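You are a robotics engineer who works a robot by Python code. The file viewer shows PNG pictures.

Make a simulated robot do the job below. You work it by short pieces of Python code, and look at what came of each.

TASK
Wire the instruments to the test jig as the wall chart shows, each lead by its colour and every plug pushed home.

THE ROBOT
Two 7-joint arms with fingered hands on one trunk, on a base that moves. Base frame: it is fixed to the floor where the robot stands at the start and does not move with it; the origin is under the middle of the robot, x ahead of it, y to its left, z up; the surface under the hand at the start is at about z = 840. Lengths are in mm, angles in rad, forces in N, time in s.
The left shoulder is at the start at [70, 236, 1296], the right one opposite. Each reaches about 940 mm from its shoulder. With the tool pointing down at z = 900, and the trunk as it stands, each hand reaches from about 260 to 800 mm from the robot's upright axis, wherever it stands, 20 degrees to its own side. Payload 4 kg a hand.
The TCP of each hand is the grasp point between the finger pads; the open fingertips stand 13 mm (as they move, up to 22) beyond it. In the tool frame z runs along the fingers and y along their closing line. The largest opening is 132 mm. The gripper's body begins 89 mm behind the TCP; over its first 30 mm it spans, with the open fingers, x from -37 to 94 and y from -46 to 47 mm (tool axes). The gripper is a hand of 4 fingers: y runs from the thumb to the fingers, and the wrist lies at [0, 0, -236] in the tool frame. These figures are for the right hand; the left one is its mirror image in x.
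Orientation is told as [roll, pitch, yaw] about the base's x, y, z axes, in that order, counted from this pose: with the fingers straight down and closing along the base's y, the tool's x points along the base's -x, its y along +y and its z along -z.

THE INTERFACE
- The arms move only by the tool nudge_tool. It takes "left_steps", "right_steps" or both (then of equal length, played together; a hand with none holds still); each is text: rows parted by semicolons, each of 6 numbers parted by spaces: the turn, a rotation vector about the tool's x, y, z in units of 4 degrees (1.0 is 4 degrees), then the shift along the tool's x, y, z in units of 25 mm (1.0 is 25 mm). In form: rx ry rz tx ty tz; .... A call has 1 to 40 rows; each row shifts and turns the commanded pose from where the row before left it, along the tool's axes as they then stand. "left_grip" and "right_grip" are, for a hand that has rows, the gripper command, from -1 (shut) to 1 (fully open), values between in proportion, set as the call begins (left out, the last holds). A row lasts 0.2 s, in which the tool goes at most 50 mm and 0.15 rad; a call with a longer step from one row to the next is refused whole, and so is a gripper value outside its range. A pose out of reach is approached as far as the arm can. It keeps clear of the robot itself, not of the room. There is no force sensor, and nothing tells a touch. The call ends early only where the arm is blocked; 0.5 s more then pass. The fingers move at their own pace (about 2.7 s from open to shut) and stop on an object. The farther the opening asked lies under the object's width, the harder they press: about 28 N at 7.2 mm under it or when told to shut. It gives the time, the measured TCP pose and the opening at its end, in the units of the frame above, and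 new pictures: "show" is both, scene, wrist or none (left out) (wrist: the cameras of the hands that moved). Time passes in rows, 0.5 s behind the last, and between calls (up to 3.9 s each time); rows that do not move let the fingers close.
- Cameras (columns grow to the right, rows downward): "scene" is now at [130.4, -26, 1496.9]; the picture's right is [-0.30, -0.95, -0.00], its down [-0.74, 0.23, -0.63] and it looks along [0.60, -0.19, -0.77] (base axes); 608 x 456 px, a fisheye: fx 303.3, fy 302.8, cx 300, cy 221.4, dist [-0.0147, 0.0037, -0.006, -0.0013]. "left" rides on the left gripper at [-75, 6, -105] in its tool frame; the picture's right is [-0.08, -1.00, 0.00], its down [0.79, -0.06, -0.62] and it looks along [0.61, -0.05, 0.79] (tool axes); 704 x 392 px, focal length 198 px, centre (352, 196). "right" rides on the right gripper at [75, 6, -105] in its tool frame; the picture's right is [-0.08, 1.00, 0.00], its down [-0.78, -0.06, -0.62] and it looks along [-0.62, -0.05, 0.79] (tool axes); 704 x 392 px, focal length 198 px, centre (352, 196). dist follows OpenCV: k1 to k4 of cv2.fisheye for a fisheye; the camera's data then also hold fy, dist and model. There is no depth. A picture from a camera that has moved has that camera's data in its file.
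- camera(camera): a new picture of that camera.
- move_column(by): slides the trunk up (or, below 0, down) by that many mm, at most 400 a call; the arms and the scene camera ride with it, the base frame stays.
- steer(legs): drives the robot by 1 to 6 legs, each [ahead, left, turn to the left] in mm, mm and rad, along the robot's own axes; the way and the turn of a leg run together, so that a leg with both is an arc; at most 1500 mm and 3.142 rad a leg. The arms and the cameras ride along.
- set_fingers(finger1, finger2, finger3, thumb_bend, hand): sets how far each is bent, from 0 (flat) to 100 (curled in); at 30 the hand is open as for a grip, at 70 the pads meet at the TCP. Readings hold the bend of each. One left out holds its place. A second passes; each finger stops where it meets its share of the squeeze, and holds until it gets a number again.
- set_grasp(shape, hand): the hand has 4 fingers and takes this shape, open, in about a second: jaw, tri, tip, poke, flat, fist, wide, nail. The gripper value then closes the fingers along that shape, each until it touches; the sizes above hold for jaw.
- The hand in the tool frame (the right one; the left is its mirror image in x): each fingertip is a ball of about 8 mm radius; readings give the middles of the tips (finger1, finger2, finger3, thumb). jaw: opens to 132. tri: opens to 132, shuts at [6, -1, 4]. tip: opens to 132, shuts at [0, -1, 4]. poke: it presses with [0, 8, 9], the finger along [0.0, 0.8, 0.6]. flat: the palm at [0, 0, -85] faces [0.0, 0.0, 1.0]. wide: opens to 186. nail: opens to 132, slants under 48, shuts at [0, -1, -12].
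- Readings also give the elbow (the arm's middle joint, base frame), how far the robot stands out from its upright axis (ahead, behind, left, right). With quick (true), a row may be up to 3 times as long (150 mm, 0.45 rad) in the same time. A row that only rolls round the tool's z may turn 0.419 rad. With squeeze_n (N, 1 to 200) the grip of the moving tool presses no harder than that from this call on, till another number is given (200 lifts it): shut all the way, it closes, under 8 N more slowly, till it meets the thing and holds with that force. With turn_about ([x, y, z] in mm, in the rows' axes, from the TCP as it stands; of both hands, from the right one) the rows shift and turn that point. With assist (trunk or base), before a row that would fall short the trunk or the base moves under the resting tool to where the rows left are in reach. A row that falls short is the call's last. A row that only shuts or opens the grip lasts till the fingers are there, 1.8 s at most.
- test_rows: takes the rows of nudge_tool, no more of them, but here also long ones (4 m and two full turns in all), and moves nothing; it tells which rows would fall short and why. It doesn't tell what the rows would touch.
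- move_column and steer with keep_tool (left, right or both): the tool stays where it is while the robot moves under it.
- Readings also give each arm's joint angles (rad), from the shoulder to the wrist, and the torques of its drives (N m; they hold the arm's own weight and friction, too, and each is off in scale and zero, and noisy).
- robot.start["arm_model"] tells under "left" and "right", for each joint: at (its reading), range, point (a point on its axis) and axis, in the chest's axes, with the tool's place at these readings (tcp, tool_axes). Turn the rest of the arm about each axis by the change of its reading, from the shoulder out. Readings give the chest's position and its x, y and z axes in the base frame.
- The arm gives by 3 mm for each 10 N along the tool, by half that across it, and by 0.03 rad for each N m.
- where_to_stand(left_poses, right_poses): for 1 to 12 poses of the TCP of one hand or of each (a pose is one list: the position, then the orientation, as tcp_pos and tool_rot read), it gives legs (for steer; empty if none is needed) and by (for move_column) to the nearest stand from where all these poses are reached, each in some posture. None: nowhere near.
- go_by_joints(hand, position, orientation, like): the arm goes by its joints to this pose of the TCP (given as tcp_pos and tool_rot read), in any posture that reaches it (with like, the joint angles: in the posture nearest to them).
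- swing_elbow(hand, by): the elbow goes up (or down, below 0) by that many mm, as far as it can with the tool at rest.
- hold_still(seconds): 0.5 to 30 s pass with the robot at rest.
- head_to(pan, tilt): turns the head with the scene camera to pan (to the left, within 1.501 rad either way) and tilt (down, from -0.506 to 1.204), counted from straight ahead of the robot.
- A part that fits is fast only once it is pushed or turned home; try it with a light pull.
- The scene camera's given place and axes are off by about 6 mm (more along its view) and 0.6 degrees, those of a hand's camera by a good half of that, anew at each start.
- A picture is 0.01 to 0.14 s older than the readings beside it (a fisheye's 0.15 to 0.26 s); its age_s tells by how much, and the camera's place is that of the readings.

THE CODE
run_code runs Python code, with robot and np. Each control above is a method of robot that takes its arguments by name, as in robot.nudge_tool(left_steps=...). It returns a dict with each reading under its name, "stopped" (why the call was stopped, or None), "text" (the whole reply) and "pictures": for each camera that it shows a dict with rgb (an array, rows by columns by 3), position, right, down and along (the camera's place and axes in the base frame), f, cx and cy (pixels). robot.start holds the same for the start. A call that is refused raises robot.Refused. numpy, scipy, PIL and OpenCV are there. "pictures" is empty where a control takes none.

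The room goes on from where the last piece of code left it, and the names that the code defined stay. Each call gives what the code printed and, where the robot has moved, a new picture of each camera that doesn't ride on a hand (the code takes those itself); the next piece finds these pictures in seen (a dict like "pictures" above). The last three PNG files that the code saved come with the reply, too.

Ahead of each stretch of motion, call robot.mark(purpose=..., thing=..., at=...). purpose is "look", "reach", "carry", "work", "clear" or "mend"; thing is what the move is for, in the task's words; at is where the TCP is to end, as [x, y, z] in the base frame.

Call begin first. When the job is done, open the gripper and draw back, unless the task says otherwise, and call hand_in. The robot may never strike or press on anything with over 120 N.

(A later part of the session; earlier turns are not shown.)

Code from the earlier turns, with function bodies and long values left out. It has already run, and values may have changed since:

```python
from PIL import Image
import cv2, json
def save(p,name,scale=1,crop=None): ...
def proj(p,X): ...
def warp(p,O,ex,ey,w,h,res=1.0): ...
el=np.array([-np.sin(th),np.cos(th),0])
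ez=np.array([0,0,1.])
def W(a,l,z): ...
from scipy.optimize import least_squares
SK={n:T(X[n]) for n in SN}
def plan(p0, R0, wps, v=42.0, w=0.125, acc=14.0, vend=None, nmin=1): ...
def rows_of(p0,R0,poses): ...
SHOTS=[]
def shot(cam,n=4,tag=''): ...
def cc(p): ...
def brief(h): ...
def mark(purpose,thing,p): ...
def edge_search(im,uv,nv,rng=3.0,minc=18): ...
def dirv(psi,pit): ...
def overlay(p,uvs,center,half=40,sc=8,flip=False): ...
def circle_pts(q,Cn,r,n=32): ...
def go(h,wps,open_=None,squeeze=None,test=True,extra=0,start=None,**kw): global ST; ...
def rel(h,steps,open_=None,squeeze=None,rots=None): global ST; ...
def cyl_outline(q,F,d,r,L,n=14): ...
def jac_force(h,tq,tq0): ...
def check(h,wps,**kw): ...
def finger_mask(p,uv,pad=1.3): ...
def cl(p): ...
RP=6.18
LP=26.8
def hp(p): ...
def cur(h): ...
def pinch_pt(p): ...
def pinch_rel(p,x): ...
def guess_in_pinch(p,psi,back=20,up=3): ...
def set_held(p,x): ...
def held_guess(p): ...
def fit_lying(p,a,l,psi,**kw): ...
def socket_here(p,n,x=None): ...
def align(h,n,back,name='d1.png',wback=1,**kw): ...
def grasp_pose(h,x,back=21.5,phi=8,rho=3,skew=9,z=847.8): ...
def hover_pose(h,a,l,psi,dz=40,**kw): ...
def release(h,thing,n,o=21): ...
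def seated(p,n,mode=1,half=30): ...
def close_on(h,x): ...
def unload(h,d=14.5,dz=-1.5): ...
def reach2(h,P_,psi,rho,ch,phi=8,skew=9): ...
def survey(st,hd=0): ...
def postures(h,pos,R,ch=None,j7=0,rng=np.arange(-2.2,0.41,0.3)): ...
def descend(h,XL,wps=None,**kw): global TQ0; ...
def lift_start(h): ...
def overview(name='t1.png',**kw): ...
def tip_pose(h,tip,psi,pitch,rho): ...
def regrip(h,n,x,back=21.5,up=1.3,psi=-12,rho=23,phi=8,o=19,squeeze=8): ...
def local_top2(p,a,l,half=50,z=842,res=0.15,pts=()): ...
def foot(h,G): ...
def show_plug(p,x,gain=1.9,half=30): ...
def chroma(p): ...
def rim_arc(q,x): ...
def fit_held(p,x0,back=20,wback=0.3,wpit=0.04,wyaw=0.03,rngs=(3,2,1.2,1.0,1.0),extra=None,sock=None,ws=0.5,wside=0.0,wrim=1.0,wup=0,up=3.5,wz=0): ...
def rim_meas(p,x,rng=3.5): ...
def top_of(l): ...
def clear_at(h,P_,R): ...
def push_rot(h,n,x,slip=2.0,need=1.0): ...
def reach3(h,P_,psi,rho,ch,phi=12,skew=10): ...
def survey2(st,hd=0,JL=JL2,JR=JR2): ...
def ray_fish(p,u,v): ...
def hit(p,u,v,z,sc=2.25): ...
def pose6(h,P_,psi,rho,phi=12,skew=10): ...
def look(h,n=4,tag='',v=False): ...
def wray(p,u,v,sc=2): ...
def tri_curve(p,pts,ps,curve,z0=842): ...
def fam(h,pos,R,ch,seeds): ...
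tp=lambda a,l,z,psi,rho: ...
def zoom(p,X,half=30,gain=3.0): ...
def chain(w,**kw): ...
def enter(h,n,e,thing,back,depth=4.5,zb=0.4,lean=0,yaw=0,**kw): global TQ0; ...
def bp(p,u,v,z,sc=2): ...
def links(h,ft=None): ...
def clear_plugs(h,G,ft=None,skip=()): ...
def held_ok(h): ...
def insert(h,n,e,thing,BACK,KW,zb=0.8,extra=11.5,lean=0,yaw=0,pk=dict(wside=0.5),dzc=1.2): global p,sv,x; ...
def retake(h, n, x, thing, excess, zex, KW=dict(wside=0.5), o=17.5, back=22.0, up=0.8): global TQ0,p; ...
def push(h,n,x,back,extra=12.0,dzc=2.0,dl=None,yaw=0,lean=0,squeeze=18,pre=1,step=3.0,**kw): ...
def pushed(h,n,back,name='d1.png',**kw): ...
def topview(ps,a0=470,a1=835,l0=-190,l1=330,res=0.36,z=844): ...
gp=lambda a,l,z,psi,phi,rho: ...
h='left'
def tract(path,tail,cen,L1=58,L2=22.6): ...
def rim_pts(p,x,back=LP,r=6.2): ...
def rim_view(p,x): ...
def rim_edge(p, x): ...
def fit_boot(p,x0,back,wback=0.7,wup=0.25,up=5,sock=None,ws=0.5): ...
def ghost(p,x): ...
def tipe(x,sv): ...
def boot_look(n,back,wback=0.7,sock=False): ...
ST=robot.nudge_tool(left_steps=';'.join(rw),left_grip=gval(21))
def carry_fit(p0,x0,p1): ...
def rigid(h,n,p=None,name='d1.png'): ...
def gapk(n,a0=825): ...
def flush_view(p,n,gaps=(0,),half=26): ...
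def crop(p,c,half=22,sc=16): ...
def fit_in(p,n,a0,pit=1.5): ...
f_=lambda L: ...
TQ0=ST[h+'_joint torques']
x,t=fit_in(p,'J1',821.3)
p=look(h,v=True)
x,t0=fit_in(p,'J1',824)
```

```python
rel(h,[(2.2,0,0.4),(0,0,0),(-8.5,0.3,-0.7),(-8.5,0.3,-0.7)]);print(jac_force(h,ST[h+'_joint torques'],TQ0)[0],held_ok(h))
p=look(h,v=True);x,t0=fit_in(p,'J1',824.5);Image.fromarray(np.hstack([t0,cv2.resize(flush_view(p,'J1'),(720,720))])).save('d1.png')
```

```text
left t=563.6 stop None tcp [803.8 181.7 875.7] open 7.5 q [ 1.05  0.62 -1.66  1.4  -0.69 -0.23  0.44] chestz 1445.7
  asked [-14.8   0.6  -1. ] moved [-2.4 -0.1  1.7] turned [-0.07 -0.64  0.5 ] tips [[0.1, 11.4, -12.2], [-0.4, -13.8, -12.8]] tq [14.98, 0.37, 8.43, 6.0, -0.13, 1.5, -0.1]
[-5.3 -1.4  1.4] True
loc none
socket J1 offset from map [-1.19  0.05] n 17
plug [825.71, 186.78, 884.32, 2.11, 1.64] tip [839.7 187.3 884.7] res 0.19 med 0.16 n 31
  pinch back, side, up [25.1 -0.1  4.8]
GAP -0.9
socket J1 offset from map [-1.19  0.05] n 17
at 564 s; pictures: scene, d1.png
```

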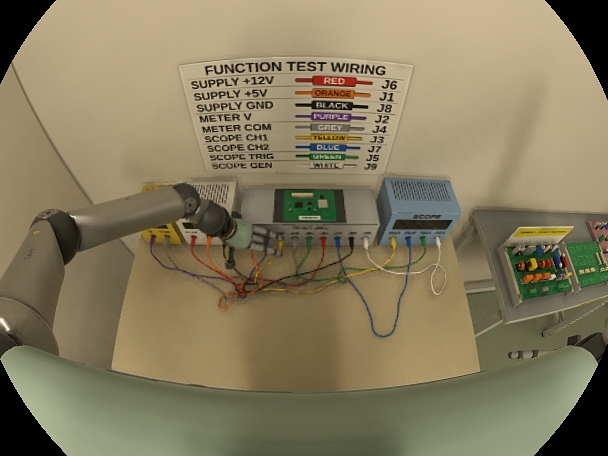

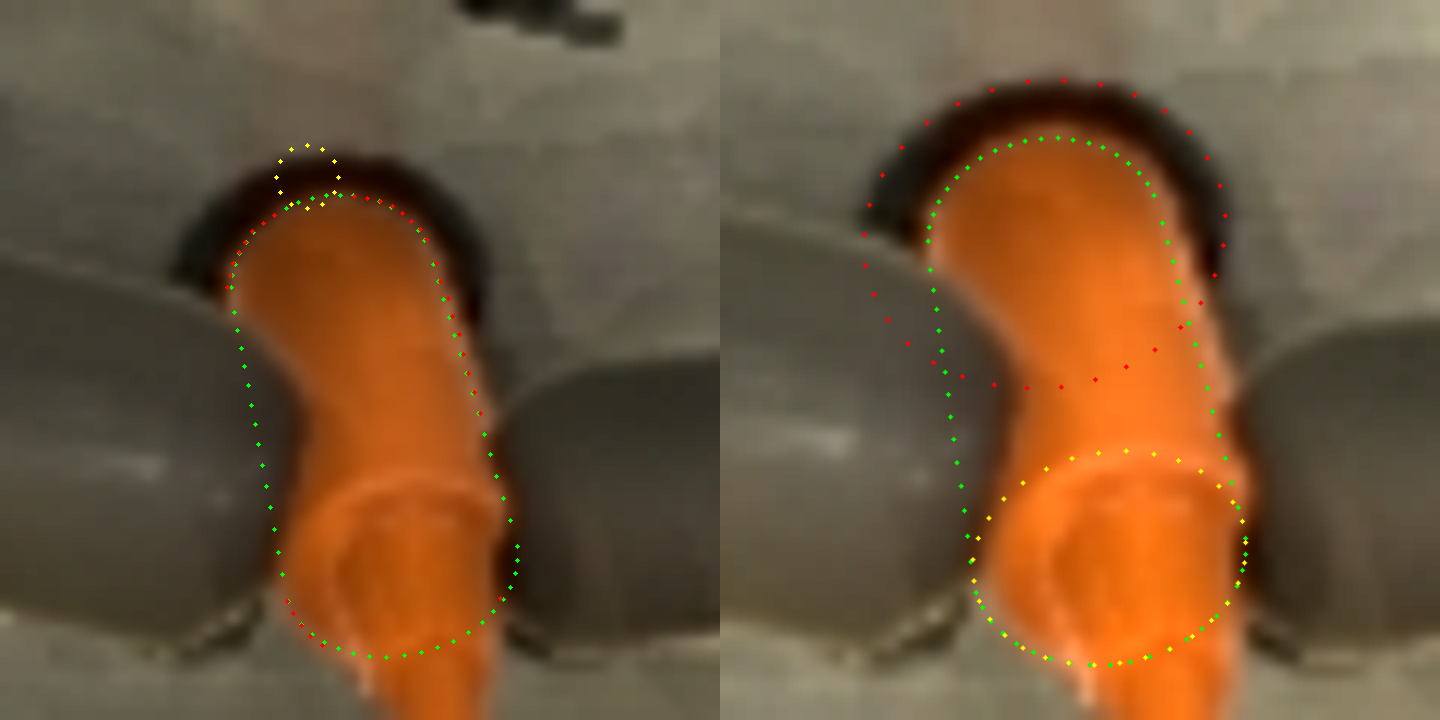

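```python
release(h,'orange plug','J1',o=15.5)
p0=look(h,v=True);x,t0=fit_in(p0,'J1',824.5)
P_,R=cur(h)
E=gp(752,200,938,-4,16,6)
wps=[(P_+W(-3,0,9),R),(P_+W(-14,2,28),R),E];check(h,wps)
mark('clear','orange plug',E[0])
go(h,wps,v=26,acc=9)
p=look(h); save(p,'d2.png',2)
```

```text
left t=564.9 stop None tcp [800.4 180.8 877.2] open 16.1 q [ 1.05  0.62 -1.66  1.4  -0.69 -0.23  0.44] chestz 1446.3
  asked [0. 0. 0.] moved [-2.7 -2.9  1.5] turned [-0.01  0.19 -0.27] tips [[0.1, 16.1, -10.9], [0.9, -17.3, -12.2]] tq [17.06, 2.74, 9.39, 3.48, 1.1, 0.11, -0.1]
loc none
socket J1 offset from map [-2.31 -1.91] n 17
plug [827.7, 185.82, 882.47, 7.48, 0.92] tip [841.6 187.6 882.7] res 0.57 med 0.56 n 42
  pinch back, side, up [29.7  0.5  7.1]
GAP -2.9
  clearance panel 13.2 (0, 13) of 5 bench 40.3
left t=566.5 stop None tcp [754.3 201.5 925.3] open 16.1 q [ 1.11  0.69 -1.64  1.71 -0.95 -0.55  0.77] chestz 1446.3
  rows 6 err [ 0.6  2.8 -0.9] [ 0.0011 -0.0037 -0.0028] tips [[0.1, 16.1, -10.9], [0.9, -17.3, -12.2]]
at 567 s; pictures: scene, d2.png
```

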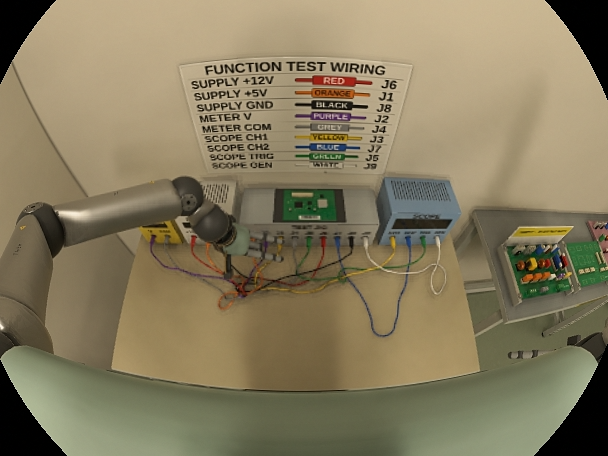

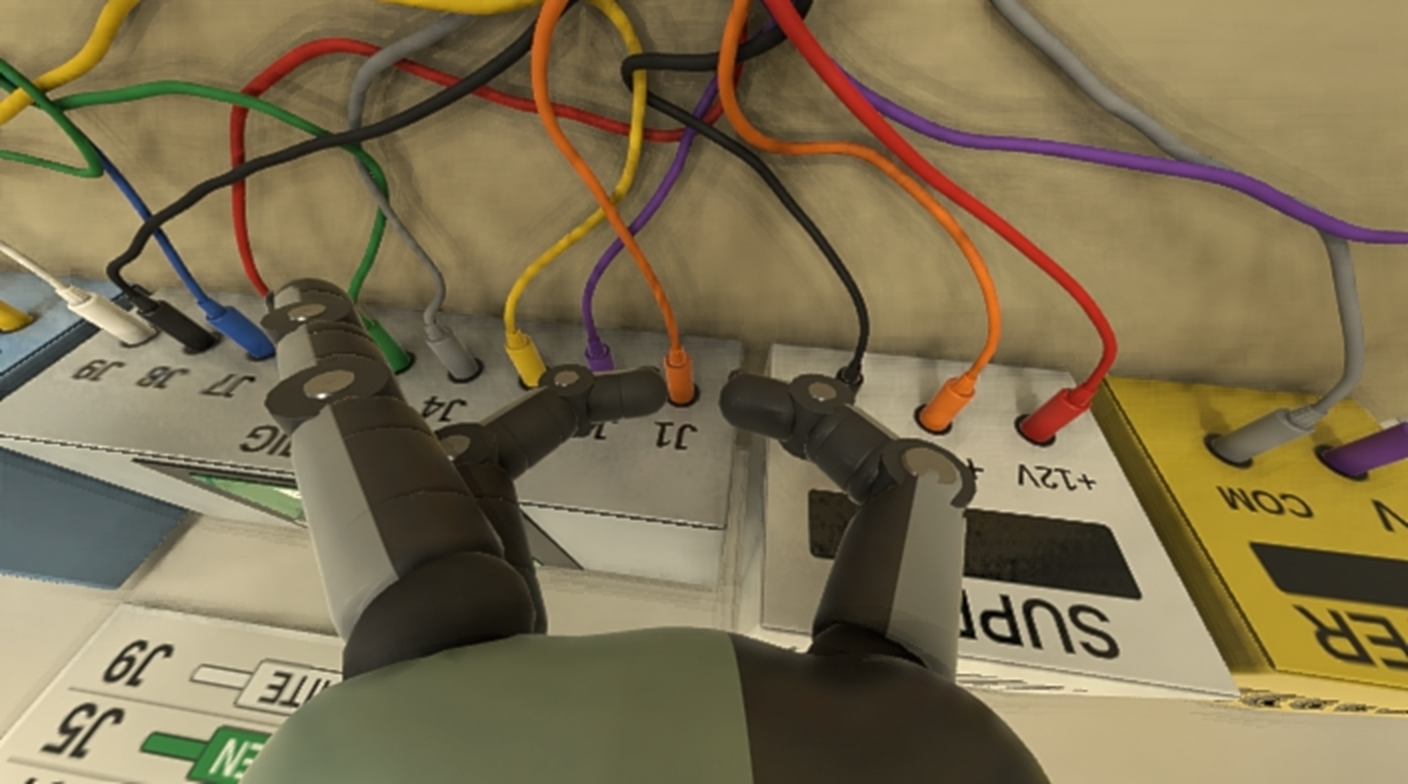

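```python
def ring_fit(p,n):
    q=cl(p) if p['cam']!='scene' else cc(p);im=p['rgb'].astype(float);a=SK[n][0];y=np.array(SK[n][1:],float)
    for it,rg in enumerate((4,3,2,1.2)):
        uv,nv=circle_pts(q,W(a,*y),9.55);sel=finger_mask(p,uv,2.0).astype(float)
        for k in(0,4,8,12,18):
            Cn=W(a-k,*y);sel*=np.linalg.norm(uv-proj(q,Cn),axis=1)>q['f']*RP/np.linalg.norm(Cn-q['position'])+1.0
        off,w=edge_search(im,uv,nv,rg,minc=8);w=np.sqrt(w)*sel;tg=uv+off[:,None]*nv;y0=np.array(SK[n][1:])
        y=least_squares(lambda y:np.r_[((circle_pts(q,W(a,*y),9.55)[0]-tg)*nv).sum(1)*w,0.03*(y-y0)],y,loss='cauchy',f_scale=0.3).x
    return np.array([a,*y]),int((w>0).sum())
def tile(p,n,half=22,sc=8,dots=True):
    q=cl(p);sv,k=ring_fit(p,n);F=W(*sv);d=dirv(0,0)
    o=[(cyl_outline(q,F,d,RP,LP)[0][::2],(0,255,0)),(circle_pts(q,F,9.55)[0][::2],(255,0,255))] if dots else []
    t=overlay(p,o,proj(q,F-11*d),half,sc,True);t=np.clip(t*1.6,0,255).astype(np.uint8)
    cv2.putText(t,'%s %s'%(n,np.round(sv[1:]-SK[n][1:],1)),(4,16),0,.5,(255,255,255),1);return cv2.resize(t,(352,352))
def sheet(p,names,name,half=22):
    ts=[tile(p,n,half,int(352/2/half)) for n in names]
    while len(ts)%4:ts.append(np.zeros_like(ts[0]))
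    Image.fromarray(np.vstack([np.hstack(ts[i:i+4]) for i in range(0,len(ts),4)])).save(name)
pv=look(h,n=16)
sheet(pv,['V','COM','P12','P5','J1','J3','J4','J5','J7','J8','J9'],'d1.png',half=29)
```

```text
at 567 s; pictures: d1.png
```

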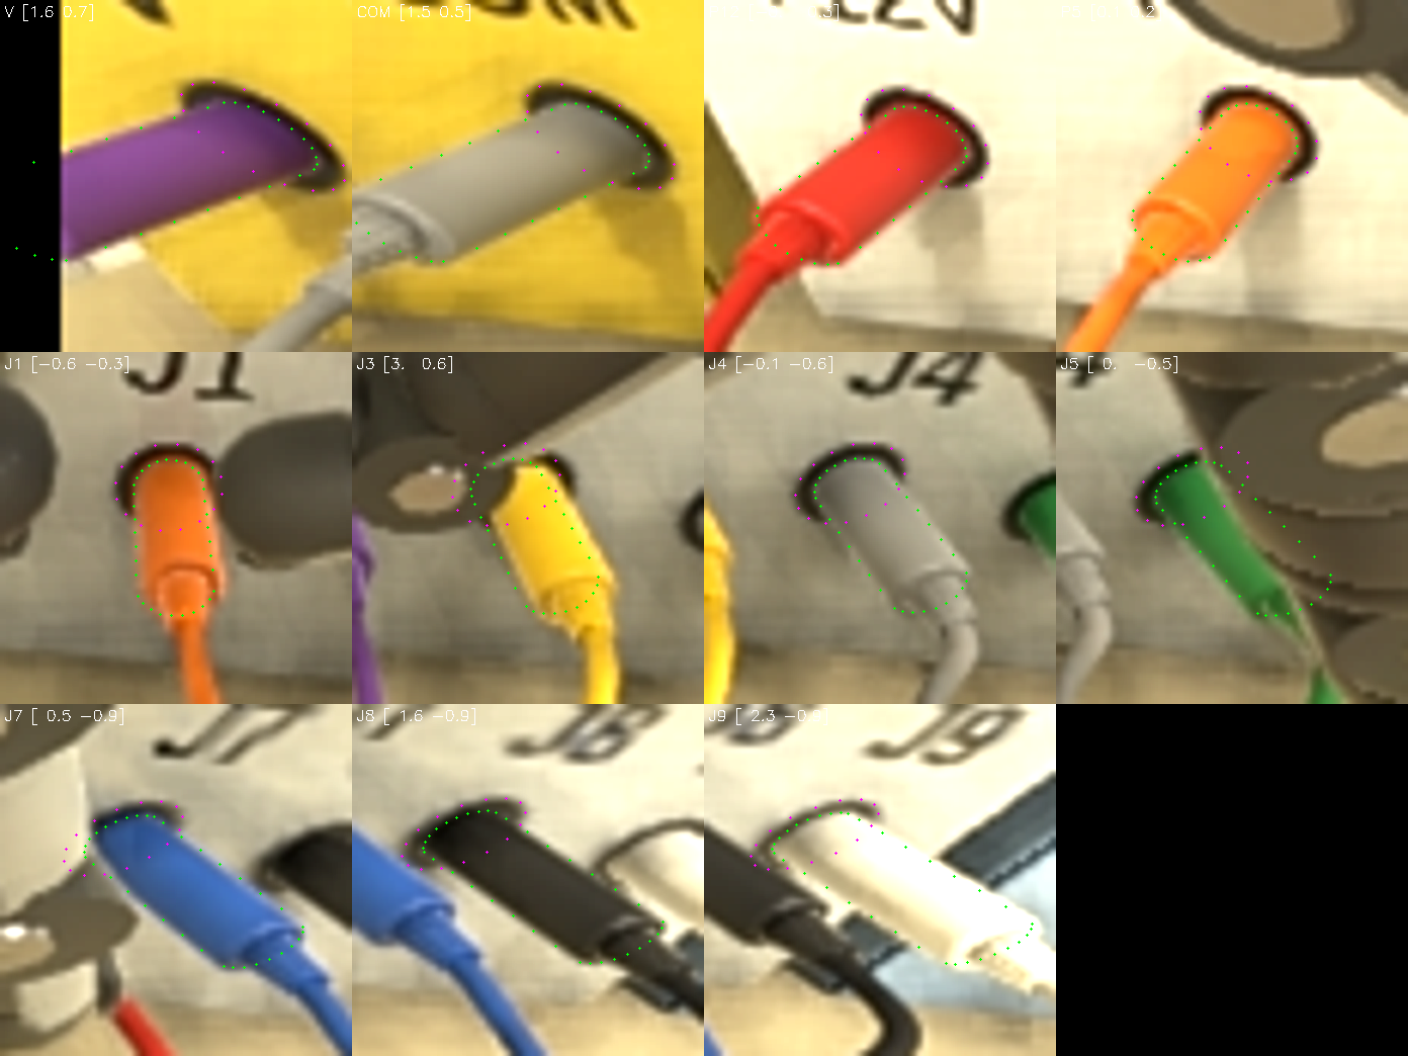

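```python
E=gp(728,175,950,-6,18,3)
mark('clear','leads',E[0])
go(h,[E],v=12,acc=6,open_=132,squeeze=200,nmin=4)
robot.hold_still(seconds=1.2)
ST=robot.nudge_tool(left_steps='0 0 0 0 0 0') if False else ST
pv2=look(h,n=16);save(pv2,'d2.png',2)
```

```text
left t=568.0 stop None tcp [730.3 174.7 938.6] open 93.9 q [ 1.12  0.63 -1.64  1.8  -1.05 -0.66  0.9 ] chestz 1446.3
  rows 5 err [-0.7 -1.8 -0.5] [-0.0028  0.0083  0.0012] tips [[0.4, 54.5, 5.2], [-0.1, -57.9, 4.6]]
at 570 s; pictures: scene, d2.png
```

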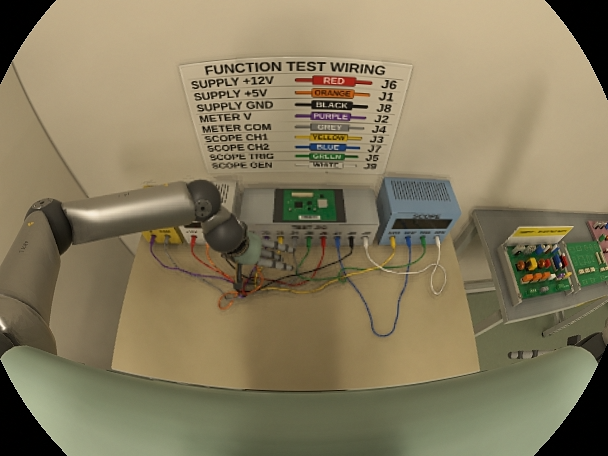

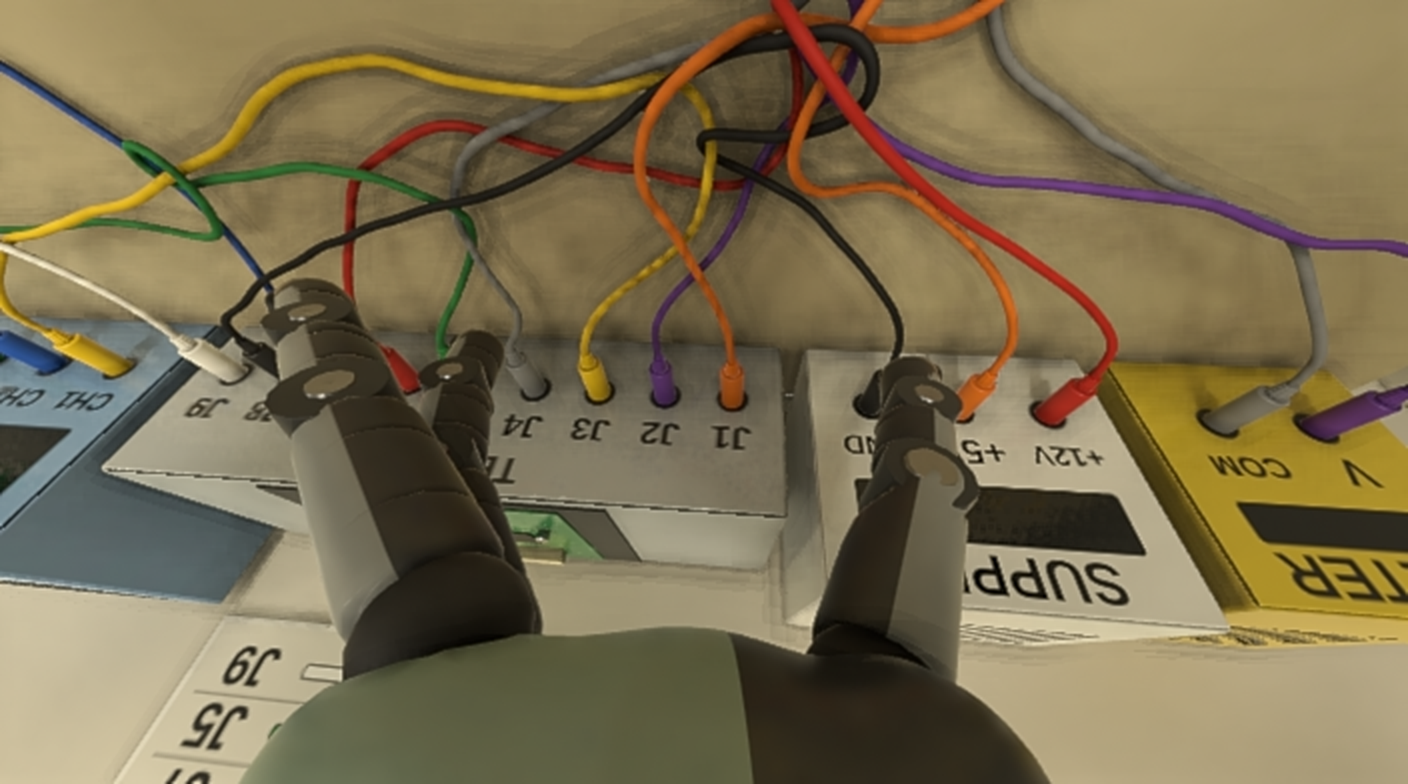

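```python
L=[s_ for s_ in SHOTS if s_.get('cam')=='left'];bt=lambda t:min(L,key=lambda s_:abs(s_['st']['time_s']-t))
fm=finger_mask
finger_mask=lambda p,uv,m=0:np.ones(len(uv),bool)
items=[(pv2,'J2',22),(pv2,'J3',22),(pv2,'CH1',25),(pv2,'CH2',25),(bt(558.6),'GND',35),(bt(560.7),'J6',25),(bt(505.3),'TRIG',25),(bt(505.3),'GEN',29),(pv2,'V',29),(pv2,'J1',22),(bt(523.5),'GND',35),(bt(512),'CH1',29)]
ts=[tile(p_,n,hf,int(352/2/hf)) for p_,n,hf in items]
finger_mask=fm
Image.fromarray(np.vstack([np.hstack(ts[i:i+4]) for i in range(0,12,4)])).save('d1.png')
```

```text
at 570 s; pictures: d1.png
```

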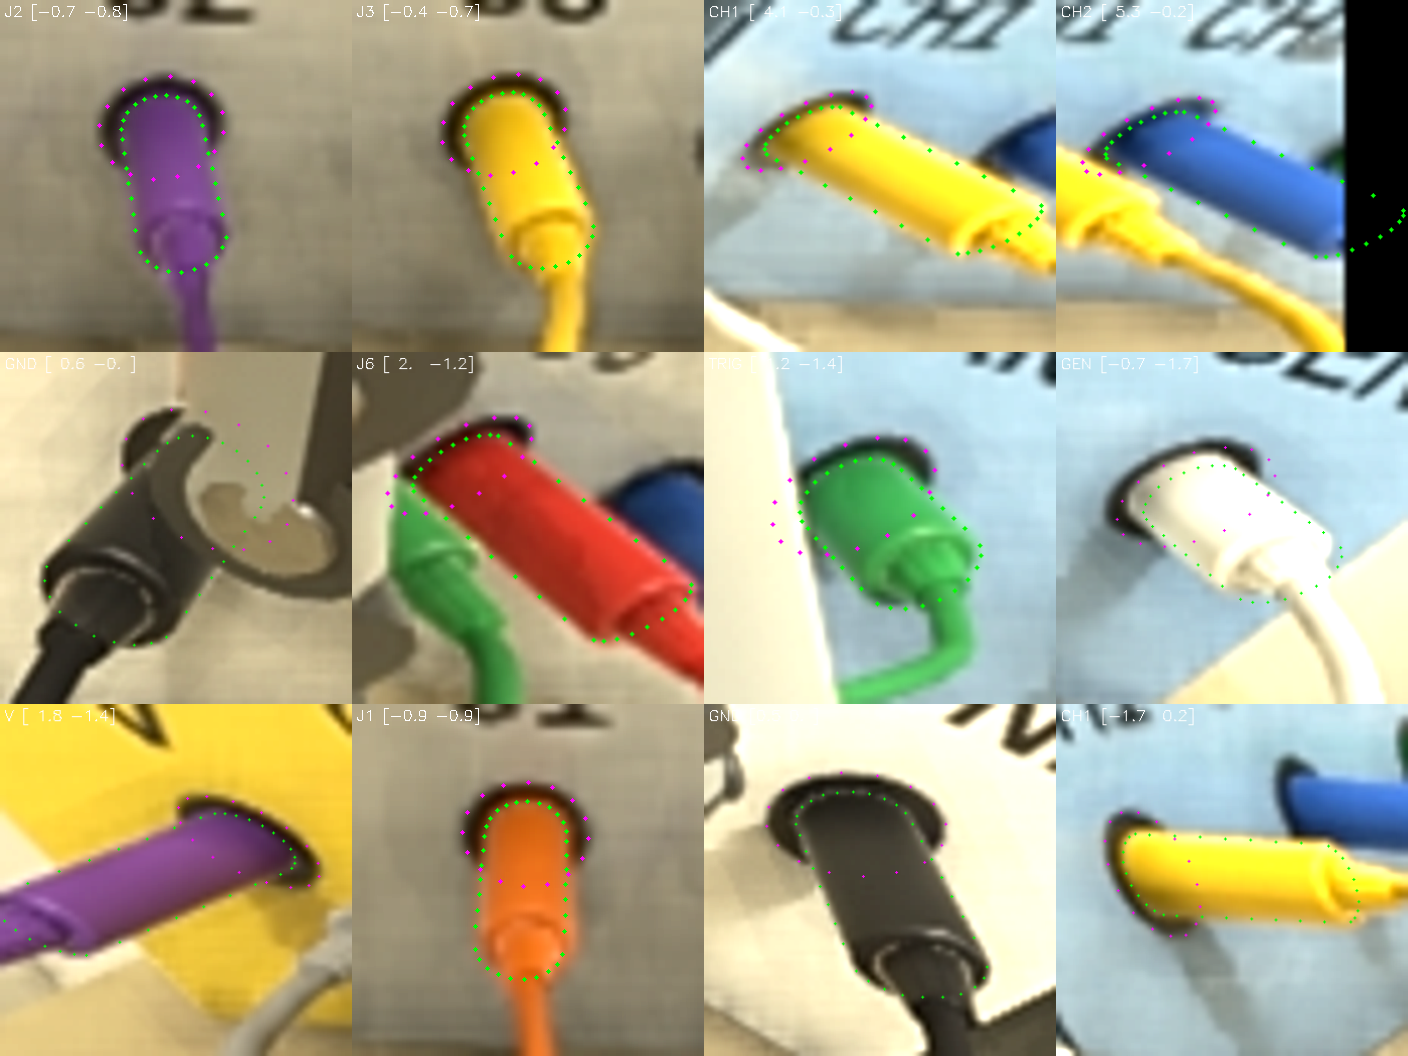

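```python
P_,R=cur(h)
E=gp(540,330,1060,-10,12,3)
wps=[(P_+W(-25,10,45),R),E];check(h,wps)
rw=rows_of(P_,R,plan(P_,R,wps,v=38,acc=12))
mark('clear','leads',E[0])
print(robot.test_rows(left_steps=';'.join(rw))['text'][:80])
ST=robot.nudge_tool(left_steps=';'.join(rw),right_steps=';'.join(['0 0 0 0 0 0']*len(rw)),left_grip=1,right_grip=1);brief('left');brief('right')
ps=shot('scene',24)
im=Image.fromarray(ps['rgb']).crop((125,45,475,345)).resize((1400,1200),Image.LANCZOS);im.save('d1.png')
Image.fromarray(np.clip(warp(cc(ps),W(812,560,935),-el,-ez,990,110,0.66)*1.25,0,255).astype(np.uint8)).save('d2.png')
```

```text
clearance panel 79.8 (0, 13) of 10 bench 89.6
left hand would fall short: row 10 (row 10: joint 4, 5 at its end (1 is at the s
left t=573.3 stop None tcp [ 560.8  310.2 1046.9] open 131.8 q [ 0.77  1.2  -1.09  2.51 -1.45 -0.54  1.  ] chestz 1445.9
right t=573.3 stop None tcp [ 357.1 -486.6 1051.1] open 132.1 q [-0.55  2.3  -1.39  2.26  0.57  0.01  0.4 ] chestz 1445.9
at 573 s; pictures: scene, d1.png, d2.png
```

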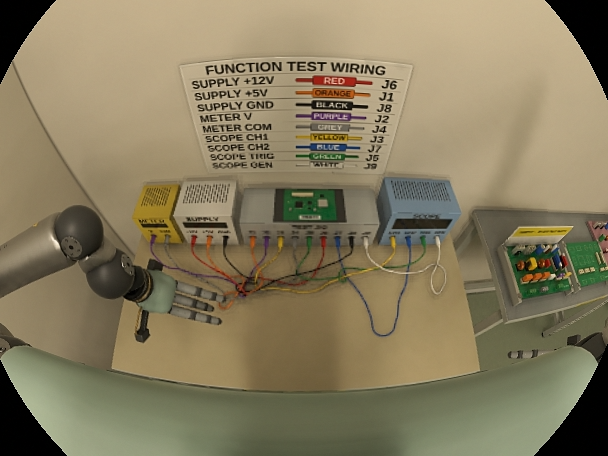

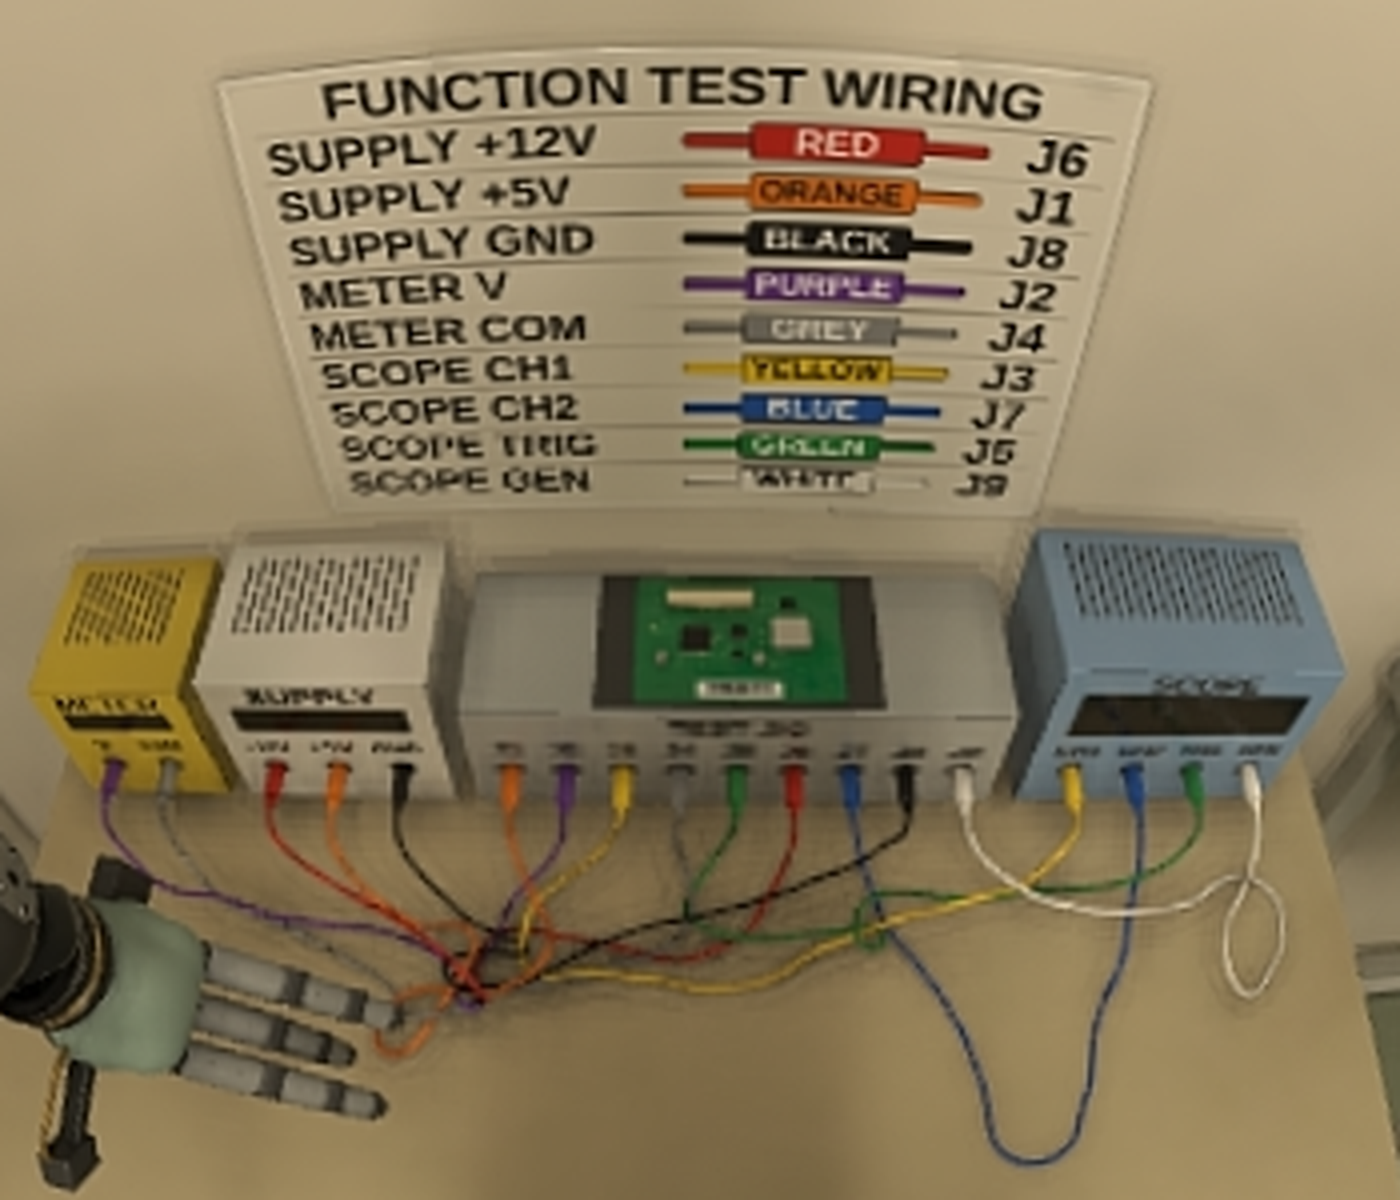

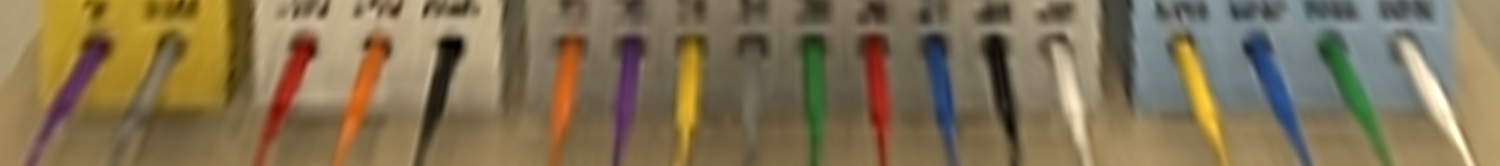

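Request:
hand_in()

```text
Handed in.
```

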